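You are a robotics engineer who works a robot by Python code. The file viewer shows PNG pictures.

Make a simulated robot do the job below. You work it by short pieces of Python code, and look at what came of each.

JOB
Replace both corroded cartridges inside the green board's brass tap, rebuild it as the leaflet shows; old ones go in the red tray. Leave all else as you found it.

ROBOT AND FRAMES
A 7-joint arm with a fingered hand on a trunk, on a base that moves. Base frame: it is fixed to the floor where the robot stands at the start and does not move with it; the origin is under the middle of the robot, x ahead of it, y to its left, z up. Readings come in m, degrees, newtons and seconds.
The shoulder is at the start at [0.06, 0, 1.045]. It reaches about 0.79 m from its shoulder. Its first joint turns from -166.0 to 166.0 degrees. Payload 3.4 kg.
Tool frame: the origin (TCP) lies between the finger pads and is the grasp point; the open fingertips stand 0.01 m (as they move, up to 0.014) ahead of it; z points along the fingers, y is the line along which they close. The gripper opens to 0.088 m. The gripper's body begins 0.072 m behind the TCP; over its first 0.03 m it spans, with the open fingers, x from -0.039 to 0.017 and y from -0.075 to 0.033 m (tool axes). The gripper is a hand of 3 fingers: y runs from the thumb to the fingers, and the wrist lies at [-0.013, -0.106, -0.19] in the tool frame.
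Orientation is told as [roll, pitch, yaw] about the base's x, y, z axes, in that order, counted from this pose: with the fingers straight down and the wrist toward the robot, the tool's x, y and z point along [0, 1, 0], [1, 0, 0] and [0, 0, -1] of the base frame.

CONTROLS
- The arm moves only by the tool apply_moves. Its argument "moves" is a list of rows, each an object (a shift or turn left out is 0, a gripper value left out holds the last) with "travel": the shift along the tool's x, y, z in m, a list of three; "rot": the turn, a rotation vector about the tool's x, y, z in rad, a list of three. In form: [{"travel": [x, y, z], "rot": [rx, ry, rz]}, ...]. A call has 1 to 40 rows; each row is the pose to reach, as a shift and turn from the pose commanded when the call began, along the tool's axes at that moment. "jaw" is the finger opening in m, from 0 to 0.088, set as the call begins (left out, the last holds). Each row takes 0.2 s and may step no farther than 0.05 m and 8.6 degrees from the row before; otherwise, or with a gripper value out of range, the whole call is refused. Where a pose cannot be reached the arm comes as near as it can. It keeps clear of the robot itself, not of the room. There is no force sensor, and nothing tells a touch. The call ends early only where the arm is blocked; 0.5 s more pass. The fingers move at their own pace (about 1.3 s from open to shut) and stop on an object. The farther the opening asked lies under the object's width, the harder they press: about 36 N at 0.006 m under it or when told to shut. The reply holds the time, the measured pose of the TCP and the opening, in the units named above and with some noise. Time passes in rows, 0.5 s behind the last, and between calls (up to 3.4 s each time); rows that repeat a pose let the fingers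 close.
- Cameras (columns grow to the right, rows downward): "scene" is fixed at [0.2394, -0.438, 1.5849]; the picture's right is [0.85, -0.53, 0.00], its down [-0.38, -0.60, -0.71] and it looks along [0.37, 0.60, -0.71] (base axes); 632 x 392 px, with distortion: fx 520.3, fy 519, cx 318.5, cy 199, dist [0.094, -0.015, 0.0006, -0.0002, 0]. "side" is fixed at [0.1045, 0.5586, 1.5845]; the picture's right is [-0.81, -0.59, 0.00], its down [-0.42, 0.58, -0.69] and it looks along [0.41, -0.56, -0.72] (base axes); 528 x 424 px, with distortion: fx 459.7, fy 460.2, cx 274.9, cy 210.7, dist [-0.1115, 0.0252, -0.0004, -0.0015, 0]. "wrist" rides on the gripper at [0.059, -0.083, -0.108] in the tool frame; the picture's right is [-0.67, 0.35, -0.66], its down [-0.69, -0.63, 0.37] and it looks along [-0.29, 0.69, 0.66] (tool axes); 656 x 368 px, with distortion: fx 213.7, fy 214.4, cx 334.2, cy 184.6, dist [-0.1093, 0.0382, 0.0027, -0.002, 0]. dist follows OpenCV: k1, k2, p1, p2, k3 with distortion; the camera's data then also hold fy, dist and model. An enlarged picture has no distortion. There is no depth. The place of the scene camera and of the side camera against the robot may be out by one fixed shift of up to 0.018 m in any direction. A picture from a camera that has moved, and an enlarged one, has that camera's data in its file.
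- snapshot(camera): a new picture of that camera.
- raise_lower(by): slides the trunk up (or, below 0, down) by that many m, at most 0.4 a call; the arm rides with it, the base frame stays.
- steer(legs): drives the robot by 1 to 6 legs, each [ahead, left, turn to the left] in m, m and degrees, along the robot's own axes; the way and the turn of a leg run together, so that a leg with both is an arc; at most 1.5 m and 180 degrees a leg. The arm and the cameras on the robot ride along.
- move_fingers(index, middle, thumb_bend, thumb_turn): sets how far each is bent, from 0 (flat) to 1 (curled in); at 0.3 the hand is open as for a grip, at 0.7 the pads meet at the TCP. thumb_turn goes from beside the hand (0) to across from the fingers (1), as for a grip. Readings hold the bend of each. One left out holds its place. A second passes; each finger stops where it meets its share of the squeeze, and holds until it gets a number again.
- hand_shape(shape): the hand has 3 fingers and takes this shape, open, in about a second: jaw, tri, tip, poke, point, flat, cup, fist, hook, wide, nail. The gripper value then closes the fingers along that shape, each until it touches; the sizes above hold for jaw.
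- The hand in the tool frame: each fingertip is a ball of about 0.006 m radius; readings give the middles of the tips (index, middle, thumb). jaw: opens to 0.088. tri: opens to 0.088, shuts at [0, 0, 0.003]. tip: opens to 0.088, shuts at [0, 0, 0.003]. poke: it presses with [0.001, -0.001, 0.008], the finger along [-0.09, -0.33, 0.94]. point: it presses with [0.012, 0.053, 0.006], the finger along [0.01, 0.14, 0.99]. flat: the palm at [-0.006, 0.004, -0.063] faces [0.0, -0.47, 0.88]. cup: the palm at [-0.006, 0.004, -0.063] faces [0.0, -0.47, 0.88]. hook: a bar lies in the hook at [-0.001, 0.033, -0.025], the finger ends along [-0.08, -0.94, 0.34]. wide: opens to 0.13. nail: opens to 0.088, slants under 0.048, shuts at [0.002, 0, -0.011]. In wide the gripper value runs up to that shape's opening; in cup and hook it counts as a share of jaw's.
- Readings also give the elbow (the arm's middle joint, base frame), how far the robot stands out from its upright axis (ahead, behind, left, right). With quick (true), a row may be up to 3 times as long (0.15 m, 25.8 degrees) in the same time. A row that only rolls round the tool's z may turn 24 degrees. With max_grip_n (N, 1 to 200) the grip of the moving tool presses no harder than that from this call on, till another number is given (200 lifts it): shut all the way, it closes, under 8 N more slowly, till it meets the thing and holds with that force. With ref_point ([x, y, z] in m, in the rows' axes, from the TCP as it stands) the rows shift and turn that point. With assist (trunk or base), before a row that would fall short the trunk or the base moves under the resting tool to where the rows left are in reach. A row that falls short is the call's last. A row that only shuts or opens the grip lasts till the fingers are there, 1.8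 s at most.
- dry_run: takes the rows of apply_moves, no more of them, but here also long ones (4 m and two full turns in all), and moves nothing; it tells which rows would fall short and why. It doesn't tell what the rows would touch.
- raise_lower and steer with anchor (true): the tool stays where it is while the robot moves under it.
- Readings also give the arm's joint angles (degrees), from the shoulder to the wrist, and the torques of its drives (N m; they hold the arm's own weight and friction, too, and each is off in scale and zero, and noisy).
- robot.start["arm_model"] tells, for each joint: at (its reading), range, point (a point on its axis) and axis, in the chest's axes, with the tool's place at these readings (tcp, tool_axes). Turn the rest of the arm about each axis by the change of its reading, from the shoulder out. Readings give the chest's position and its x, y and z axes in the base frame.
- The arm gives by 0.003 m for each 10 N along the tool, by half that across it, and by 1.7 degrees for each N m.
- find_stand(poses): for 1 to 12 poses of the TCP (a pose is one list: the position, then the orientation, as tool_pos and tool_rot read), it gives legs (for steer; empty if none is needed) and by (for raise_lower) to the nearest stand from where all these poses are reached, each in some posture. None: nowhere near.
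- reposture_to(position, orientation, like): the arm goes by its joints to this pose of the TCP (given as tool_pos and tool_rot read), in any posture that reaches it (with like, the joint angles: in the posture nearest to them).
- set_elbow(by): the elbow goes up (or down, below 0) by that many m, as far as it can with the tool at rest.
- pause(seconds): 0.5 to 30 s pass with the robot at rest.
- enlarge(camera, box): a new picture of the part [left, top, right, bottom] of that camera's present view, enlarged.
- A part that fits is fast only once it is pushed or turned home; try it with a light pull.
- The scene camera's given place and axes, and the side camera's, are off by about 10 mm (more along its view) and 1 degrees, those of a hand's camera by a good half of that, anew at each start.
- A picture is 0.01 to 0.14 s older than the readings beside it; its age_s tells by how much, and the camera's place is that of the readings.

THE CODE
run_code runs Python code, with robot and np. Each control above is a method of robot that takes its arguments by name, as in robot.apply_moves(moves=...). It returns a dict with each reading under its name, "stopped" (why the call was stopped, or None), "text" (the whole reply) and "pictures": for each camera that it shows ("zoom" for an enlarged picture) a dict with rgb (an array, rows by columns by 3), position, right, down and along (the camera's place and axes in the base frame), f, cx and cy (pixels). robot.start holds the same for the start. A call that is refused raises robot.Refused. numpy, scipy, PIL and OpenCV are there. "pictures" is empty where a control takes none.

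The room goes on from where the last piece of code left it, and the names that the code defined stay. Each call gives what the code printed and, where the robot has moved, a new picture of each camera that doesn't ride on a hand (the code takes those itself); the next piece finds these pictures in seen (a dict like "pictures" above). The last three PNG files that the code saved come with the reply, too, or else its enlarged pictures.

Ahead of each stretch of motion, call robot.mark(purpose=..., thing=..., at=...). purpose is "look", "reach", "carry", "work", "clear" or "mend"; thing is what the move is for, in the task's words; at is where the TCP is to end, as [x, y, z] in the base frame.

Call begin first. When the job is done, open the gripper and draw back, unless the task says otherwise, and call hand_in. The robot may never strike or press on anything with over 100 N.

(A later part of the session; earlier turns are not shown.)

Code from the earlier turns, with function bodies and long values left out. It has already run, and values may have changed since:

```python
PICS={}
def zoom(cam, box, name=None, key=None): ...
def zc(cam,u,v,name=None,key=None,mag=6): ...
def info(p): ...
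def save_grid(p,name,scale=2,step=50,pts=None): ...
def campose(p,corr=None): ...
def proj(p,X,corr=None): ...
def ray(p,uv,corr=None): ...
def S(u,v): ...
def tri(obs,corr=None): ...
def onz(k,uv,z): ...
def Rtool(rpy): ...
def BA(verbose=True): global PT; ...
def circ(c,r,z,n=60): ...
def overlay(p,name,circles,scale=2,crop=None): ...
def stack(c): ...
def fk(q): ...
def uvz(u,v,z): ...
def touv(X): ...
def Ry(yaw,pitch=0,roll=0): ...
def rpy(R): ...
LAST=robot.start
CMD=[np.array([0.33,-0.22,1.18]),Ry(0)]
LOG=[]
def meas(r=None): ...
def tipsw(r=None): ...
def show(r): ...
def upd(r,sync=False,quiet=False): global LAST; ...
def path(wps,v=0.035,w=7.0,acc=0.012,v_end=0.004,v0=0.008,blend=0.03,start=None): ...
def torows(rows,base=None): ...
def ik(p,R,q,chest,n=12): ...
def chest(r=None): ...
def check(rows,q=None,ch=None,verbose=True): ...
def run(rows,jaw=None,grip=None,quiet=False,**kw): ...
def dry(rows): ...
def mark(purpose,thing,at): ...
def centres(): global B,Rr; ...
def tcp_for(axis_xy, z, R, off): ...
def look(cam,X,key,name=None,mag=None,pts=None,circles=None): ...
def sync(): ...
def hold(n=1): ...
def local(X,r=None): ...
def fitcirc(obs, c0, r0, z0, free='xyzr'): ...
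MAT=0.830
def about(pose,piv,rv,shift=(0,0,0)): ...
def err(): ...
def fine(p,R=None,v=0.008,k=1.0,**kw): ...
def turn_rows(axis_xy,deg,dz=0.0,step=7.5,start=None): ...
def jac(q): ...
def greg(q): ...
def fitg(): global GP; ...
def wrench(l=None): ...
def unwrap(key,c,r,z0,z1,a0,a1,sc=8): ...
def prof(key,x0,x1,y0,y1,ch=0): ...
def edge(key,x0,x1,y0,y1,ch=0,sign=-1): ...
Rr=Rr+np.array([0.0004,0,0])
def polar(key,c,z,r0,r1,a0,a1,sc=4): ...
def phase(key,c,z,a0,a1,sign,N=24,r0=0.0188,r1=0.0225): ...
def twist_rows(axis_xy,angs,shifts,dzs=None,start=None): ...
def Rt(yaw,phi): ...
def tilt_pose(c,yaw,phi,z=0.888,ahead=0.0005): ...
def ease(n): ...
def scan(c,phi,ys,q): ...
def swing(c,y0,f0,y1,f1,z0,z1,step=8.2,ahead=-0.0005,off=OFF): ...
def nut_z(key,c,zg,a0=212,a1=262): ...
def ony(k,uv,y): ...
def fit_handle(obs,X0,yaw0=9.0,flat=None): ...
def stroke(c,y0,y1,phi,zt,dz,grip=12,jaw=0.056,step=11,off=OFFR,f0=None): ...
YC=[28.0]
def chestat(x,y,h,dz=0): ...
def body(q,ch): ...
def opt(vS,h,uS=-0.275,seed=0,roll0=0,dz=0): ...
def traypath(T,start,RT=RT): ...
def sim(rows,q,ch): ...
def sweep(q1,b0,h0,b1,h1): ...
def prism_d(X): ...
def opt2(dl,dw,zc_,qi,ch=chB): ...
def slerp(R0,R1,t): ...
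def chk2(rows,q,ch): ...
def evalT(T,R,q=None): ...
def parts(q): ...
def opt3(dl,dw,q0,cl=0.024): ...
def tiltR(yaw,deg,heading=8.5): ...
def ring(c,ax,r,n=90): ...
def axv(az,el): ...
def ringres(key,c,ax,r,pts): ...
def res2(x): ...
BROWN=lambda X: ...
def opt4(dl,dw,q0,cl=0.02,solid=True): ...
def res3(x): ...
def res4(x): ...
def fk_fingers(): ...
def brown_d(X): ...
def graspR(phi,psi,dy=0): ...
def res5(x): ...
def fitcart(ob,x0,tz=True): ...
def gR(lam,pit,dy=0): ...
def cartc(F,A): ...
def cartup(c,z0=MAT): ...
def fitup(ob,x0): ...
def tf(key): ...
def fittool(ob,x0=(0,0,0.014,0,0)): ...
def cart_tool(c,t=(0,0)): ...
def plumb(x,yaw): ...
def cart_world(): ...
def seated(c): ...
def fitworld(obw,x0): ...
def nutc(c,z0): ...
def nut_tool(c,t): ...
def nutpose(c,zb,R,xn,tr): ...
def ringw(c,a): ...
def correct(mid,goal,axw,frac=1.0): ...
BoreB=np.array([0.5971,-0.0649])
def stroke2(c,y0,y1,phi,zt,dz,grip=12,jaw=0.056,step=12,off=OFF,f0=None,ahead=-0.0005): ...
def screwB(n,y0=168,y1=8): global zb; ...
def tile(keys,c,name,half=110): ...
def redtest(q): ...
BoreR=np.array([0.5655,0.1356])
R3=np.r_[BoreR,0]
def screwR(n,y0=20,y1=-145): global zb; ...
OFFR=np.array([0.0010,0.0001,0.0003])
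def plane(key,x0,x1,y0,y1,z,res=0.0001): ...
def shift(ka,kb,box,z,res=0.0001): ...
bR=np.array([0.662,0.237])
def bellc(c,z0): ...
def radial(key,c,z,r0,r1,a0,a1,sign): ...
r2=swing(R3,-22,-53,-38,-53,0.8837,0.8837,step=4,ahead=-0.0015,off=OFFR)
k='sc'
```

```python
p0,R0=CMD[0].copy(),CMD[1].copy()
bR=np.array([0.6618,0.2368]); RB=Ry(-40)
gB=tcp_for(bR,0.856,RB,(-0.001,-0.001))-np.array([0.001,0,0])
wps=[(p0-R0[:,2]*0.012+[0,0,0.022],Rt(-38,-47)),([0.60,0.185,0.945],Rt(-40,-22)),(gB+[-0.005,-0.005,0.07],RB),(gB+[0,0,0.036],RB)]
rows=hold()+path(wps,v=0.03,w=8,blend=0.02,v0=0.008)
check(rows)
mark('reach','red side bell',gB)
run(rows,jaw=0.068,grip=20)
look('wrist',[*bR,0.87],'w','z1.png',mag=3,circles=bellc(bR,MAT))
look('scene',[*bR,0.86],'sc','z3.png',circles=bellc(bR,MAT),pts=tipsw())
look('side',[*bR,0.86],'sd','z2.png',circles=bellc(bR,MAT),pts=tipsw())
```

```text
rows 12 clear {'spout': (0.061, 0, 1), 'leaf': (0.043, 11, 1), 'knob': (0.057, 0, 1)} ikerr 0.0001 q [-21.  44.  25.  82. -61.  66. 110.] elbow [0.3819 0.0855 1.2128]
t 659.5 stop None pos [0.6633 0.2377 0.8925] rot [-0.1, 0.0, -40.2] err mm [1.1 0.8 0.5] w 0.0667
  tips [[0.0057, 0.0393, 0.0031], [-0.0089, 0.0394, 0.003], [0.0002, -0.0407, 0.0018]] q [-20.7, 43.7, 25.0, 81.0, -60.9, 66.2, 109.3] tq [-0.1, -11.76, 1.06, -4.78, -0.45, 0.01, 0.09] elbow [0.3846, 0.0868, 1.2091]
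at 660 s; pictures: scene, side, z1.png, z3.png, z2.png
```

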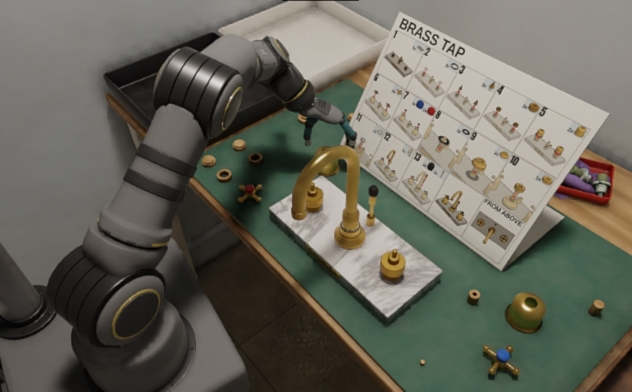

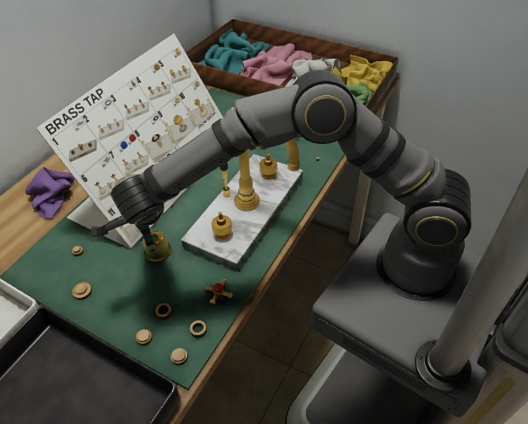

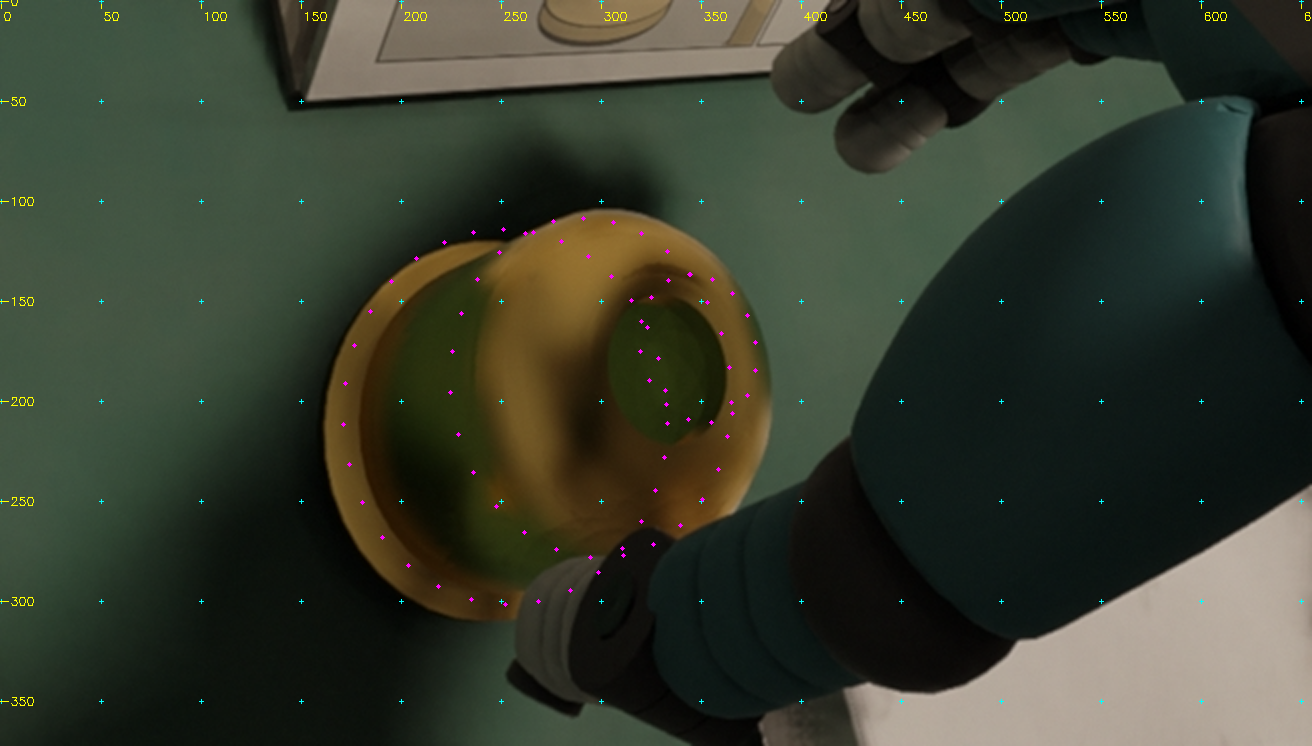

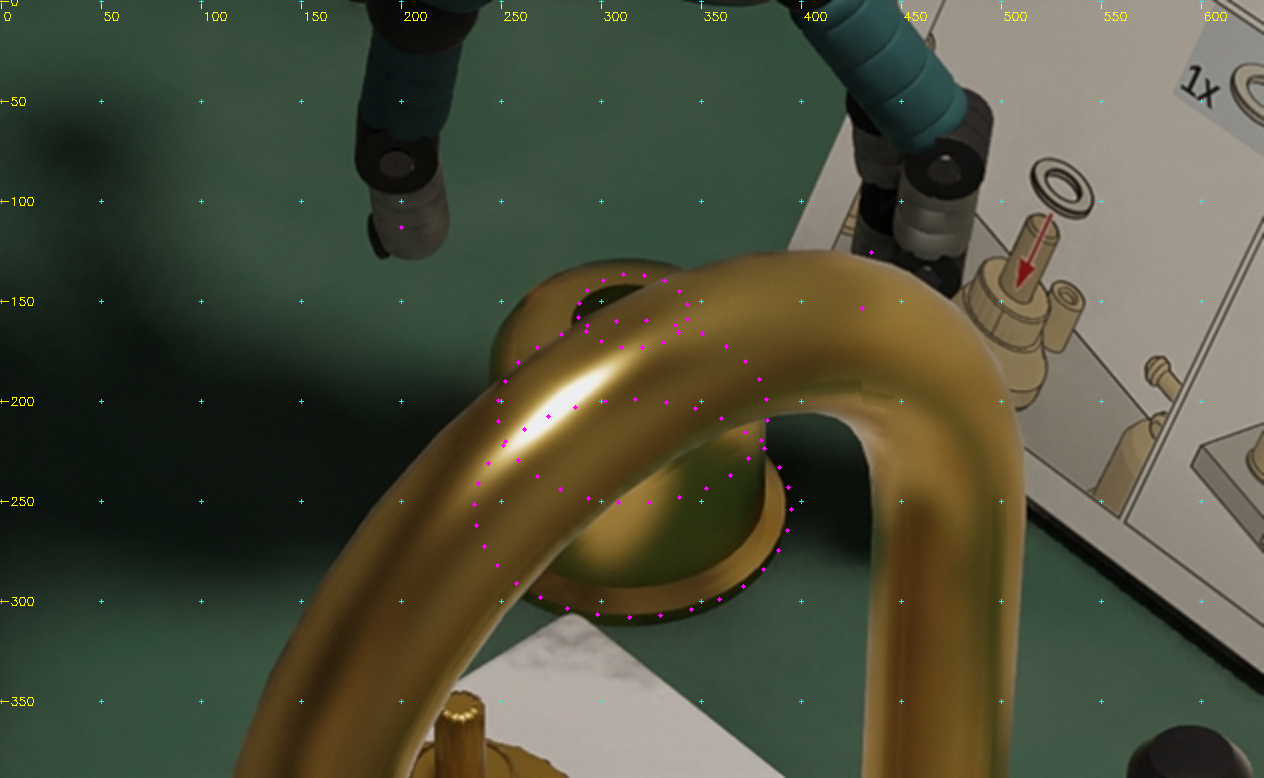

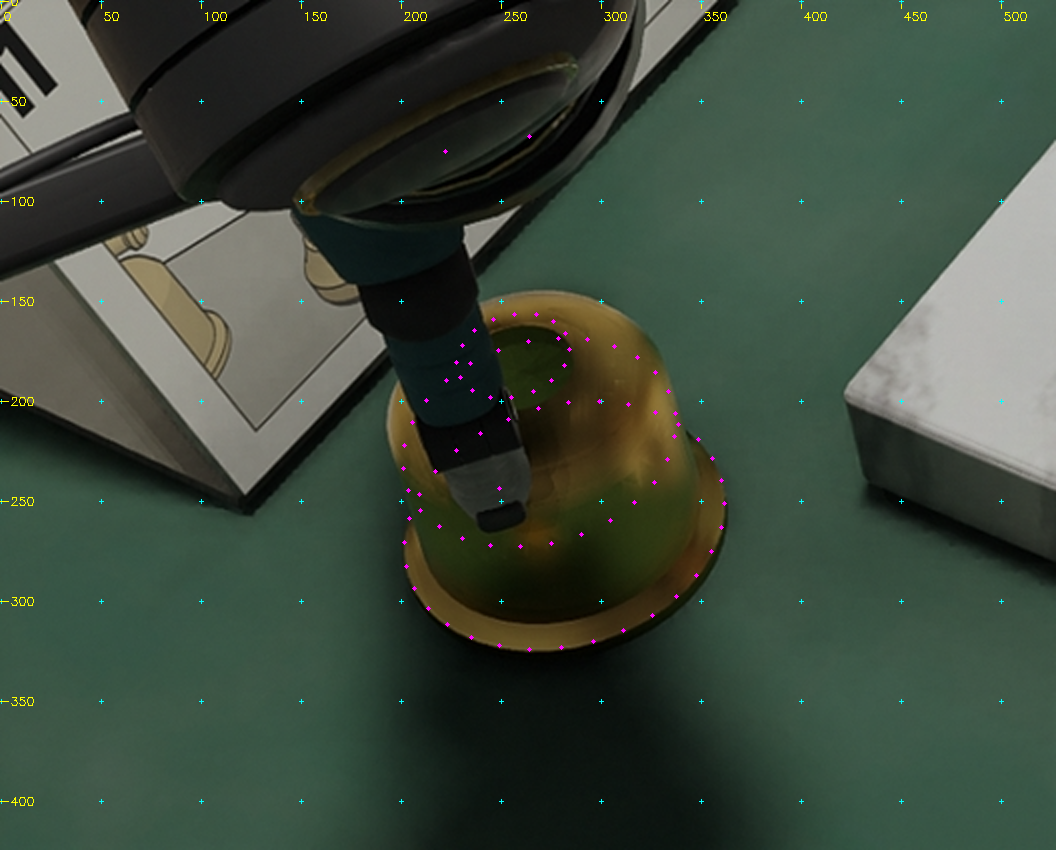

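```python
p=CMD[0]+[-0.0018,0.0006,-0.0365]
rows=path([(p,CMD[1])],v=0.016,v0=0.008); check(rows)
run(rows,quiet=True)
run(hold(),jaw=0.0,grip=20); print(wrench())
mark('carry','red side bell',[*BoreR,0.882])
r=run(path([(CMD[0]+[0,0,0.025],CMD[1])],v=0.012,v0=0.004,v_end=0.01))
pm,Rm=meas()
def bell_tool(c,t=(0,0)):
    a=np.array([t[0],t[1],1.]); a/=np.linalg.norm(a); c=np.array(c); return np.vstack([ring(c-0.002*a,a,0.028,36),ring(c-0.0455*a,a,0.0095,20)])
look('wrist',pm,'w',mag=3); k=tf('w'); save_grid(PICS[k],'z1.png',pts=proj(PICS[k],bell_tool([-0.001,-0.001,0.026])))
def bellc(c,z0): return [circ(c,0.028,z0+0.002,32),circ(c,0.0095,z0+0.0455,16)]
look('side',[*bR,0.88],'sd','z2.png',circles=bellc(bR,MAT+0.025))
```

```text
rows 4 clear {'spout': (0.091, 3, 15), 'leaf': (0.027, 3, 1), 'knob': (0.146, 2, 5)} ikerr 0.0002 q [-22.  47.  23.  83. -64.  63. 114.] elbow [0.3917 0.0929 1.201 ]
t 662.4 stop None pos [0.661  0.2379 0.8566] rot [-0.2, 0.0, -40.1] err mm [0.6 0.4 1.1] w 0.0405
  tips [[0.0048, 0.0266, 0.0037], [-0.0087, 0.0262, 0.0029], [-0.0003, -0.0286, 0.0023]] q [-20.6, 47.4, 25.1, 82.5, -64.4, 63.9, 113.9] tq [0.31, -12.3, 1.3, -4.73, -0.5, 0.11, 0.07] elbow [0.392, 0.0875, 1.2002]
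[ 0.08  0.58  0.   -0.21  0.31 -0.32]
t 663.6 stop None pos [0.6604 0.2365 0.881 ] rot [-0.2, 0.0, -40.2] err mm [-0.  -1.   0.5] w 0.038
  tips [[0.0048, 0.0266, 0.0037], [-0.0087, 0.0248, 0.0029], [0.0002, -0.028, 0.0028]] q [-20.1, 44.5, 25.9, 82.3, -62.4, 65.7, 111.3] tq [0.14, -13.74, 1.71, -5.4, -0.51, 0.21, 0.05] elbow [0.3859, 0.0843, 1.2088]
at 664 s; pictures: scene, side, z1.png, z2.png
```

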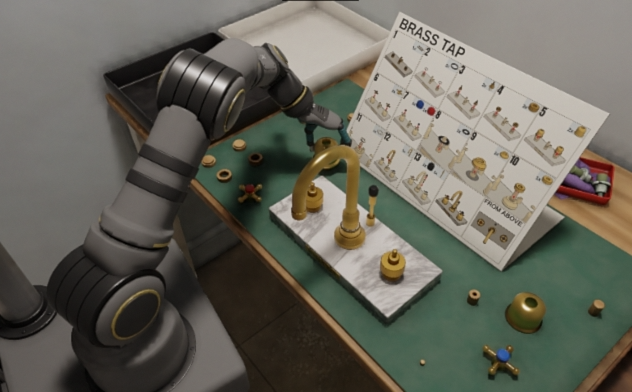

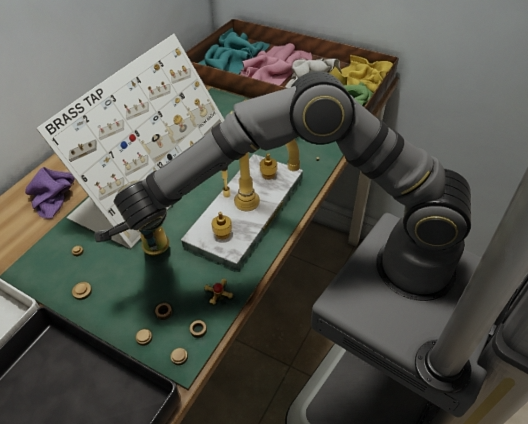

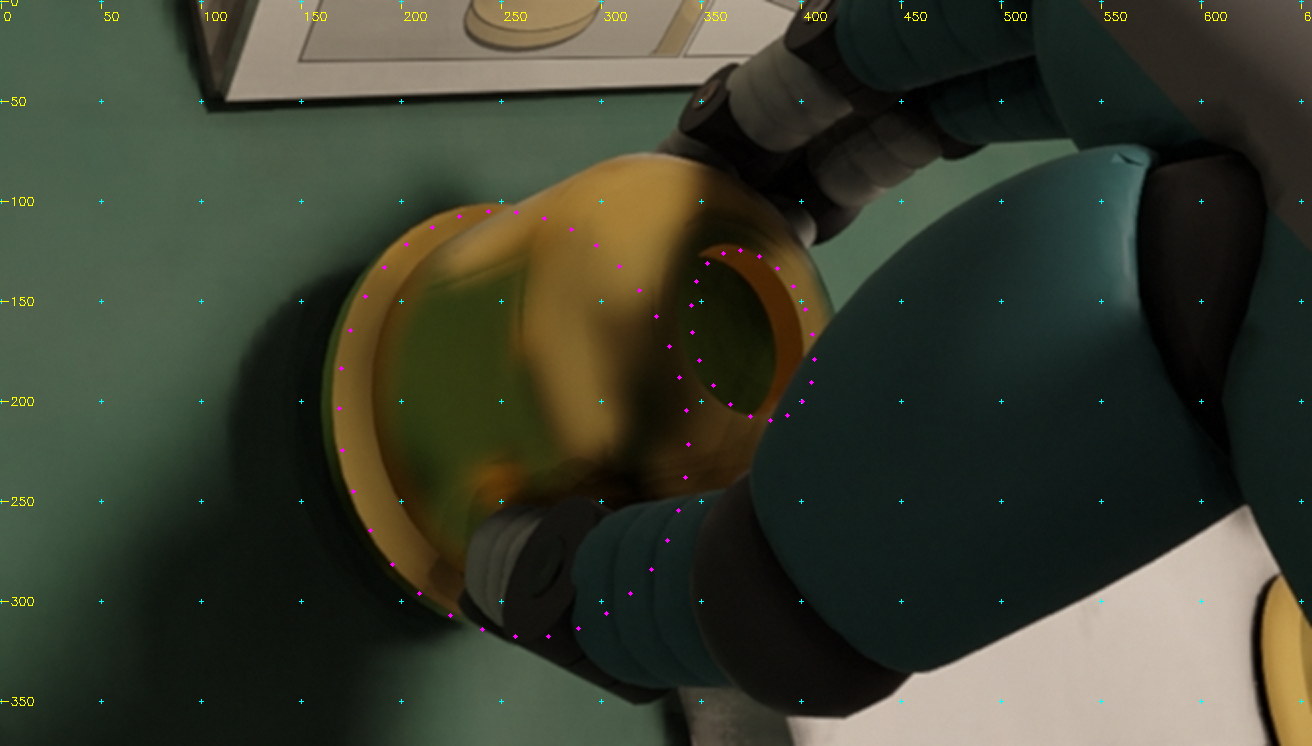

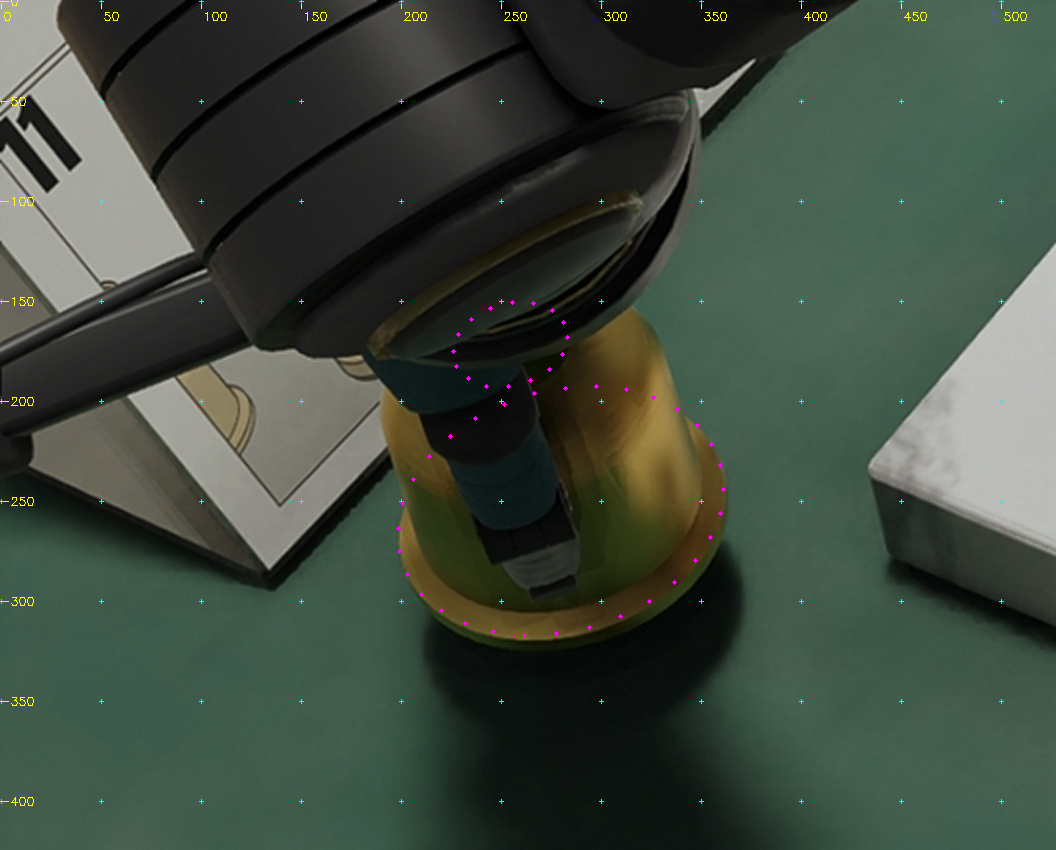

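```python
xb=np.array([-0.0002,-0.001,0.0268,0,0]); Ra=Ry(10); tr=np.array([0.0014,-0.0002,0.0006])
wps=[(CMD[0]+[-0.006,-0.006,0.075],Ry(-28)),nutpose(BoreR+[0.03,0.03],0.947,Ry(-3),xb,tr),nutpose(BoreR,0.94,Ra,xb,tr),nutpose(BoreR,0.897,Ra,xb,tr)]
rows=path(wps,v=0.03,blend=0.02,v0=0.012); check(rows); print(np.round([p+R@xb[:3] for p,R in rows],4))
mark('carry','red side bell',rows[-1][0])
r=run(rows)
pm,Rm=meas(); print(wrench())
look('wrist',pm+Rm@[0,0,0.02],'w',mag=3); k=tf('w'); save_grid(PICS[k],'z1.png',pts=proj(PICS[k],bell_tool(xb[:3])))
look('side',[*BoreR,0.905],'sd','z2.png',circles=bellc(BoreR,0.897))
look('scene',[*BoreR,0.905],'sc','z3.png',circles=bellc(BoreR,0.897))
```

```text
rows 11 clear {'spout': (0.022, 10, 8), 'leaf': (0.047, 0, 1), 'knob': (0.072, 10, 1)} ikerr 0.0002 q [ 14.   0.  36. 134. -38.  12.  47.] elbow [0.2344 0.0137 1.3056]
[[0.6581 0.2365 0.8715]
 [0.6558 0.2342 0.8997]
 [0.6499 0.2278 0.9265]
 [0.6343 0.2105 0.9344]
 [0.6177 0.1921 0.9393]
 [0.6012 0.1737 0.9442]
 [0.5849 0.1566 0.9442]
 [0.5695 0.1412 0.9382]
 [0.5641 0.1358 0.9187]
 [0.5641 0.1358 0.904 ]
 [0.5641 0.1358 0.8964]]
t 666.4 stop None pos [0.5661 0.1377 0.9246] rot [-0.3, 0.0, 9.8] err mm [1.  1.5 1.4] w 0.0376
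  tips [[0.0048, 0.0266, 0.0037], [-0.0087, 0.0248, 0.0029], [0.0002, -0.028, 0.0028]] q [10.9, 0.8, 32.7, 133.2, -39.5, 12.6, 48.5] tq [0.02, -5.34, -0.16, -5.65, -0.14, -0.46, 0.06] elbow [0.2331, 0.012, 1.3042]
[ 2.4   1.04  1.78 -0.28  0.73 -0.11]
at 666 s; pictures: scene, side, z1.png, z2.png, z3.png
```

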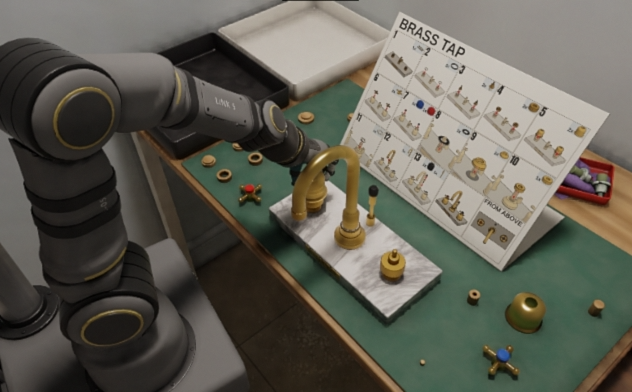

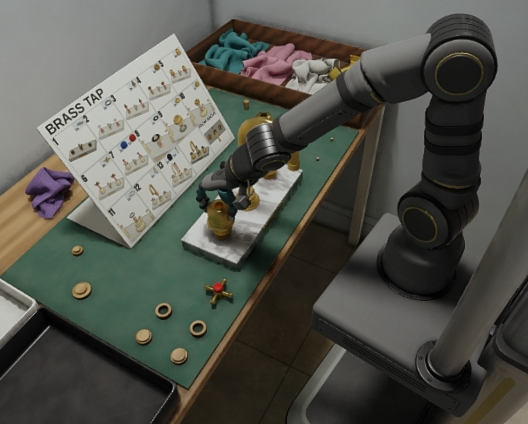

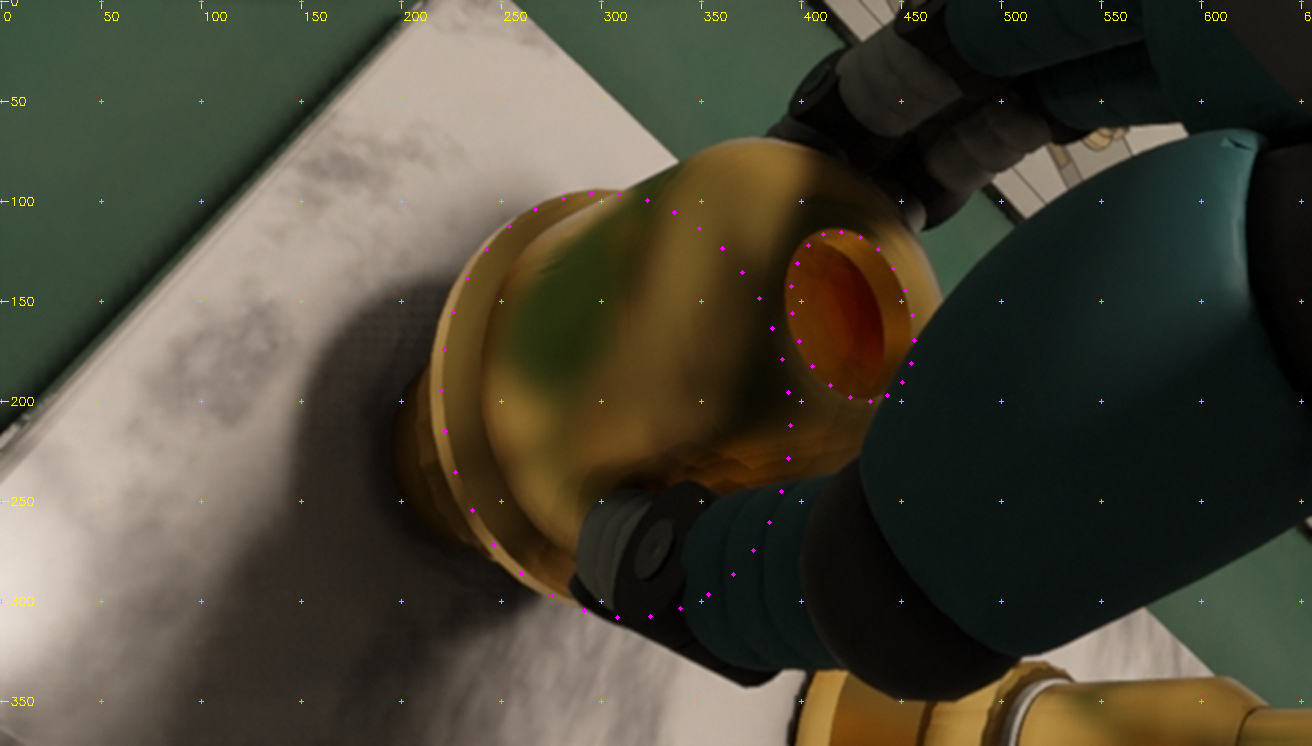

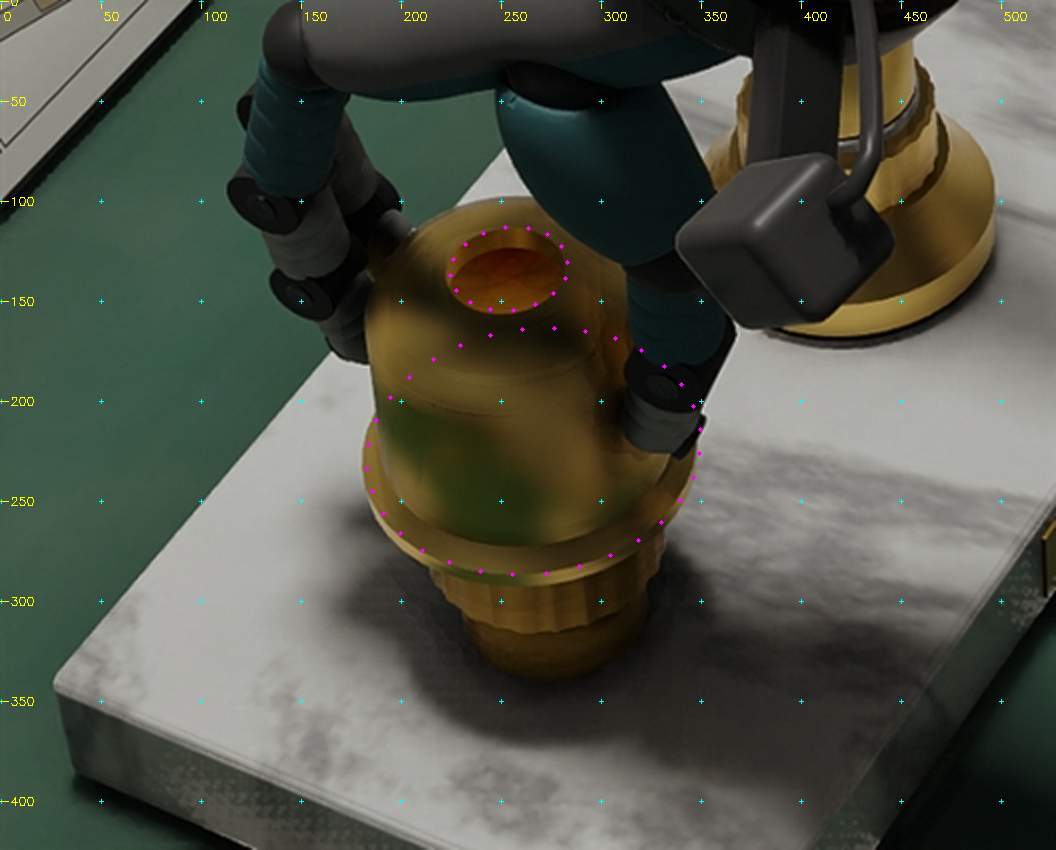

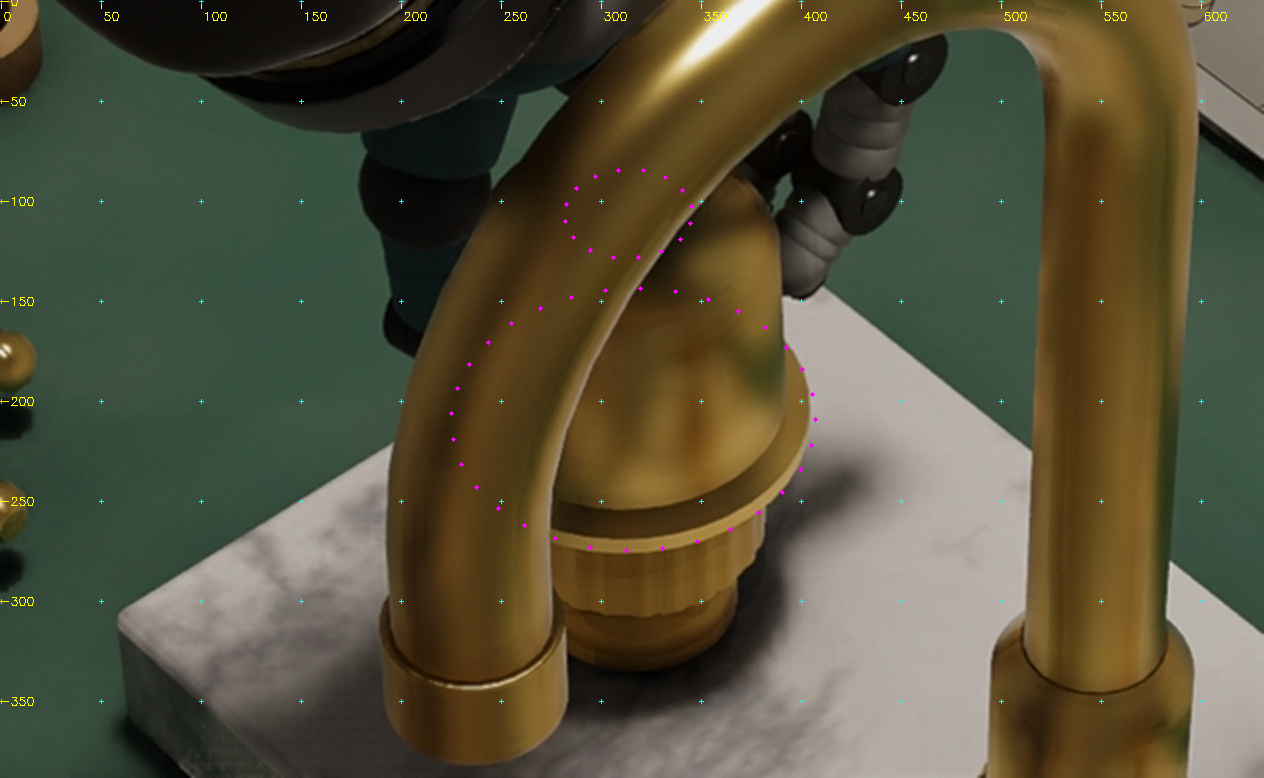

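```python
obw=[('sc',-0.002,0.0279,[(555,532),(620,539),(690,530),(750,505),(795,462),(809,412),(800,365)]),
     ('sd',-0.002,0.0279,[(365,465),(385,520),(440,560),(515,573),(590,563),(655,527),(693,470)]),
     ('sd',-0.0455,0.0097,[(447,272),(470,238),(510,226),(555,238),(568,268),(545,300),(500,314),(460,300)])]
xw,aw=fitworld(obw,[0.566,0.137,0.897,0,0]); print('hole',xw[:3]-0.044*aw)
rows=path([(CMD[0]+[0,0,-0.043],CMD[1])],v=0.008); check(rows); print(sim(rows,np.array(LAST['joint angles']),chest()))
```

```text
world ref [0.5652 0.1364 0.8984] down axis deg [ 0.6 -0.5] rms 1.0
hole [0.5647 0.1368 0.9424]
rows 6 clear {'spout': (0.014, 5, 8), 'leaf': (0.124, 5, 1), 'knob': (0.064, 5, 5)} ikerr 0.0002 q [  2.   9.  24. 135. -90.  10.  97.] elbow [0.2707 0.0124 1.2983]
[[ 11.   2.  32. 134. -46.  11.  54.   0.]
 [  9.   3.  31. 135. -55.  10.  63.   0.]
 [  7.   5.  29. 135. -63.  10.  71.   0.]
 [  5.   6.  27. 135. -73.  10.  81.   0.]
 [  3.   7.  25. 135. -82.  10.  90.   0.]
 [  2.   9.  24. 135. -90.  10.  97.   0.]]
at 666 s; pictures: none, as the robot has not moved
```

```python
p1=CMD[0]+[0.0004,-0.0008,-0.002]; p2=p1+[0,0,-0.030]
mark('carry','red side bell',p2+[0,0,-0.011])
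r=run([(p1,CMD[1])]+path([(p1+[0,0,-0.012],Ry(5))],v=0.005,v0=0.003,v_end=0.004,start=(p1,CMD[1])),quiet=True); w=wrench(); print(w,err())
if abs(err()[2])<0.003 and w[2]>-6:
    r=run(path([(p2+[0,0,-0.002],Ry(0))],v=0.007,v0=0.004,v_end=0.003)); print(wrench())
zc_=0.8984+CMD[0][2]-(p1[2]+0.002); print(zc_)
look('side',[*BoreR,0.885],'sd','z2.png',circles=bellc(BoreR,zc_))
look('scene',[*BoreR,0.885],'sc','z3.png',circles=bellc(BoreR,zc_))
pm,Rm=meas(); look('wrist',pm,'w',mag=3); k=tf('w'); save_grid(PICS[k],'z1.png',pts=proj(PICS[k],bell_tool(xb[:3])))
```

```text
[ 2.39  1.8   0.42 -0.53  0.56 -0.33] [0.0009 0.0001 0.    ]
t 670.0 stop None pos [0.5651 0.1346 0.8891] rot [-0.2, -0.2, 0.1] err mm [-0.4 -0.8 -0.1] w 0.0369
  tips [[0.0048, 0.0266, 0.0037], [-0.0087, 0.0248, 0.0029], [0.0003, -0.0284, 0.002]] q [3.1, 7.9, 28.7, 134.2, -78.2, 18.7, 96.1] tq [0.1, -6.26, 0.17, -4.91, -0.27, -0.04, 0.06] elbow [0.2657, 0.0133, 1.2974]
[ 2.03  1.38 -1.26 -0.42  0.07 -0.3 ]
0.8643999999999998
at 670 s; pictures: scene, side, z2.png, z3.png, z1.png
```

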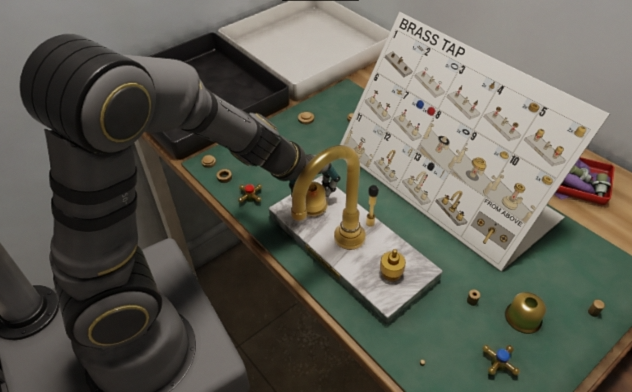

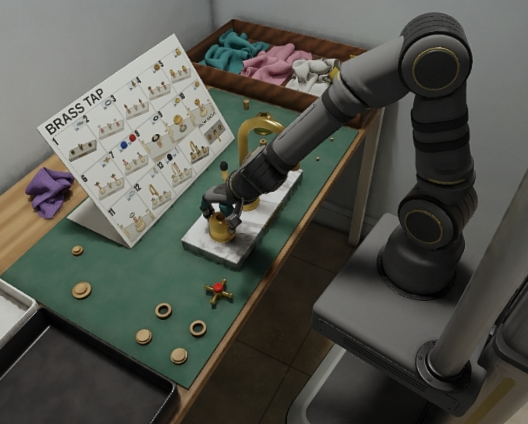

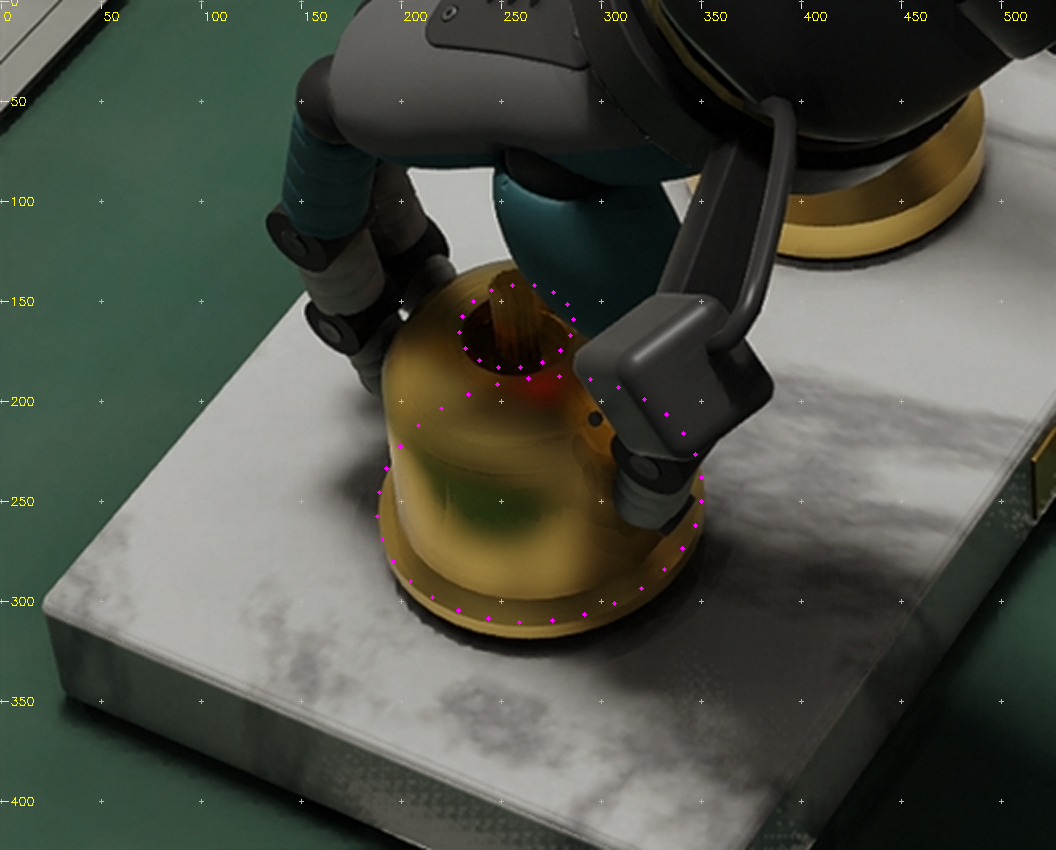

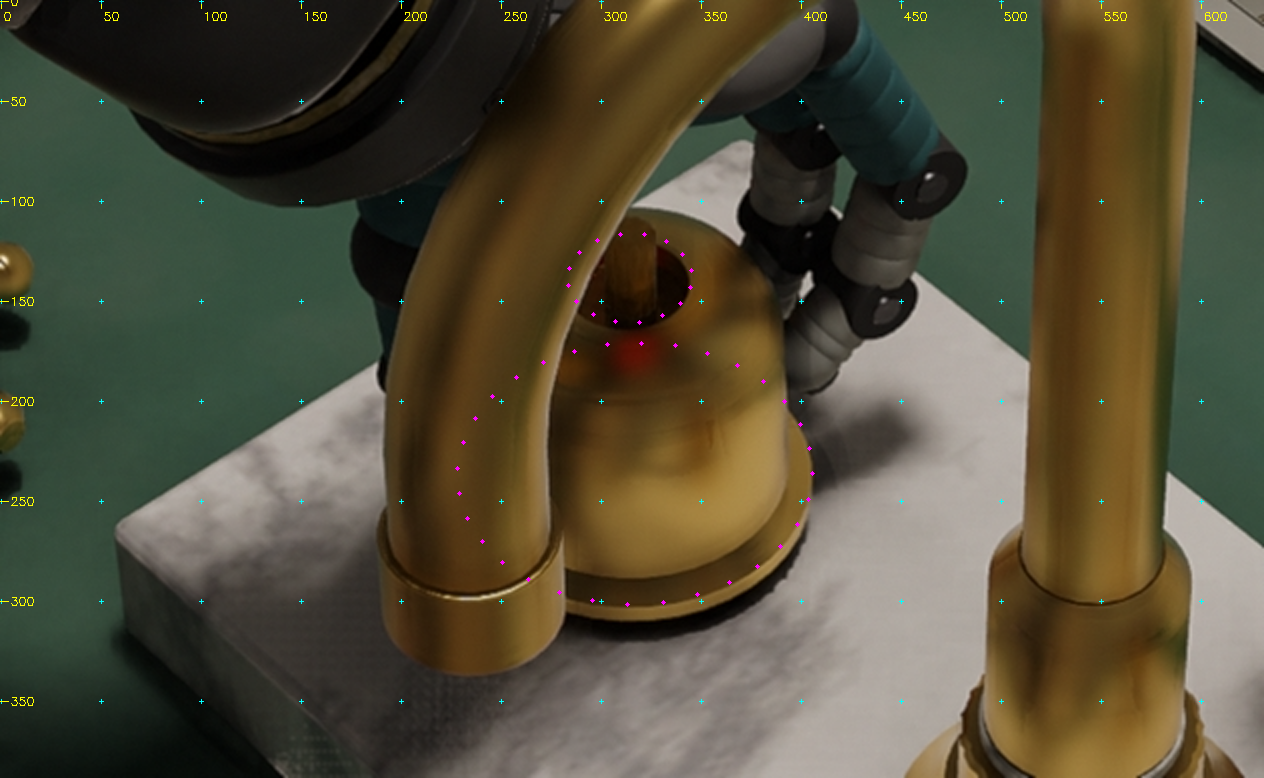

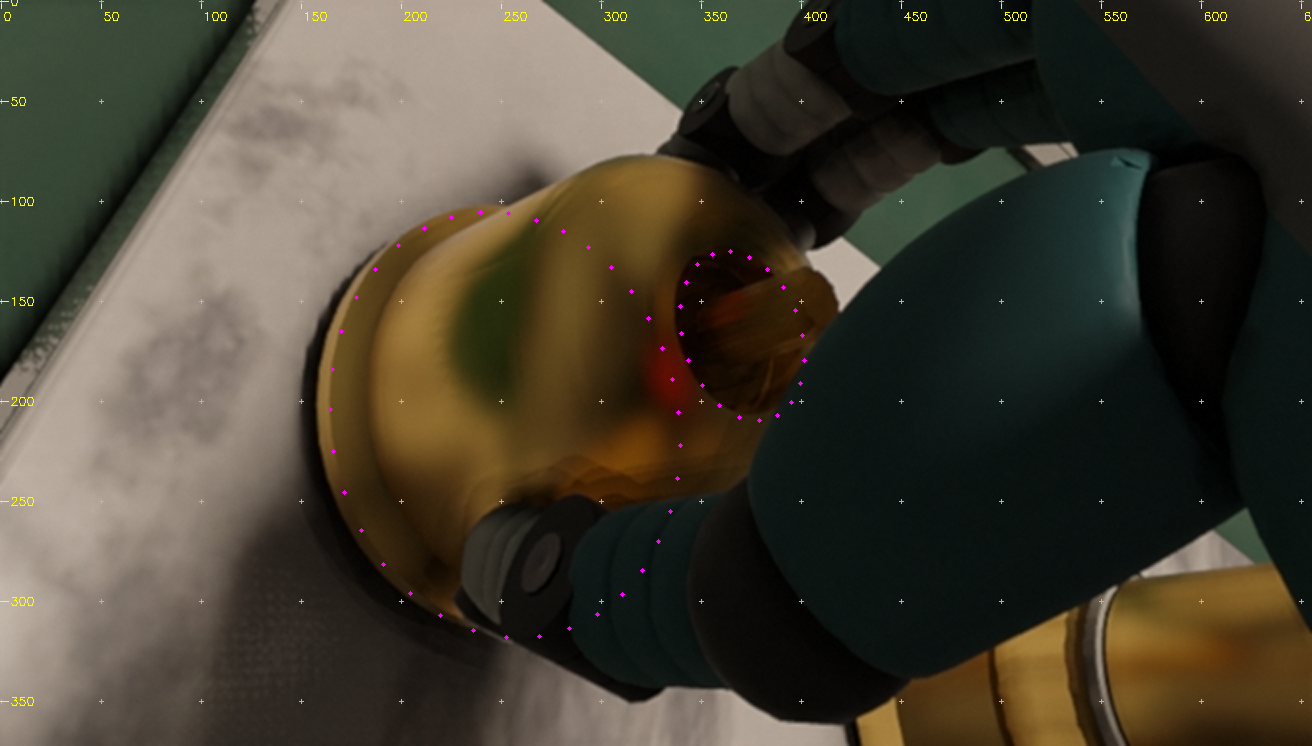

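```python
r=run(path([(CMD[0]+[0,0.0001,-0.0085],CMD[1])],v=0.003,v0=0.003,v_end=0.0015)); print(wrench())
look('side',[*BoreR,0.885],'sd','z2.png',circles=bellc(BoreR,0.856))
look('scene',[*BoreR,0.885],'sc','z3.png',circles=bellc(BoreR,0.856))
pm,Rm=meas(); look('wrist',pm,'w',mag=3); k=tf('w'); save_grid(PICS[k],'z1.png',pts=proj(PICS[k],bell_tool(xb[:3])))
```

```text
t 671.3 stop None pos [0.5657 0.1347 0.8825] rot [0.2, -0.1, -0.1] err mm [ 0.2 -0.8  1.8] w 0.0369
  tips [[0.0048, 0.0266, 0.0037], [-0.0087, 0.0248, 0.0029], [0.0003, -0.0284, 0.002]] q [2.6, 9.1, 28.1, 134.1, -81.7, 18.7, 99.8] tq [0.3, -3.46, 0.36, -1.4, 0.17, -0.03, -0.02] elbow [0.272, 0.0171, 1.2968]
[-1.42  0.51 -7.16 -0.39  0.28 -0.32]
at 671 s; pictures: scene, side, z2.png, z3.png, z1.png
```

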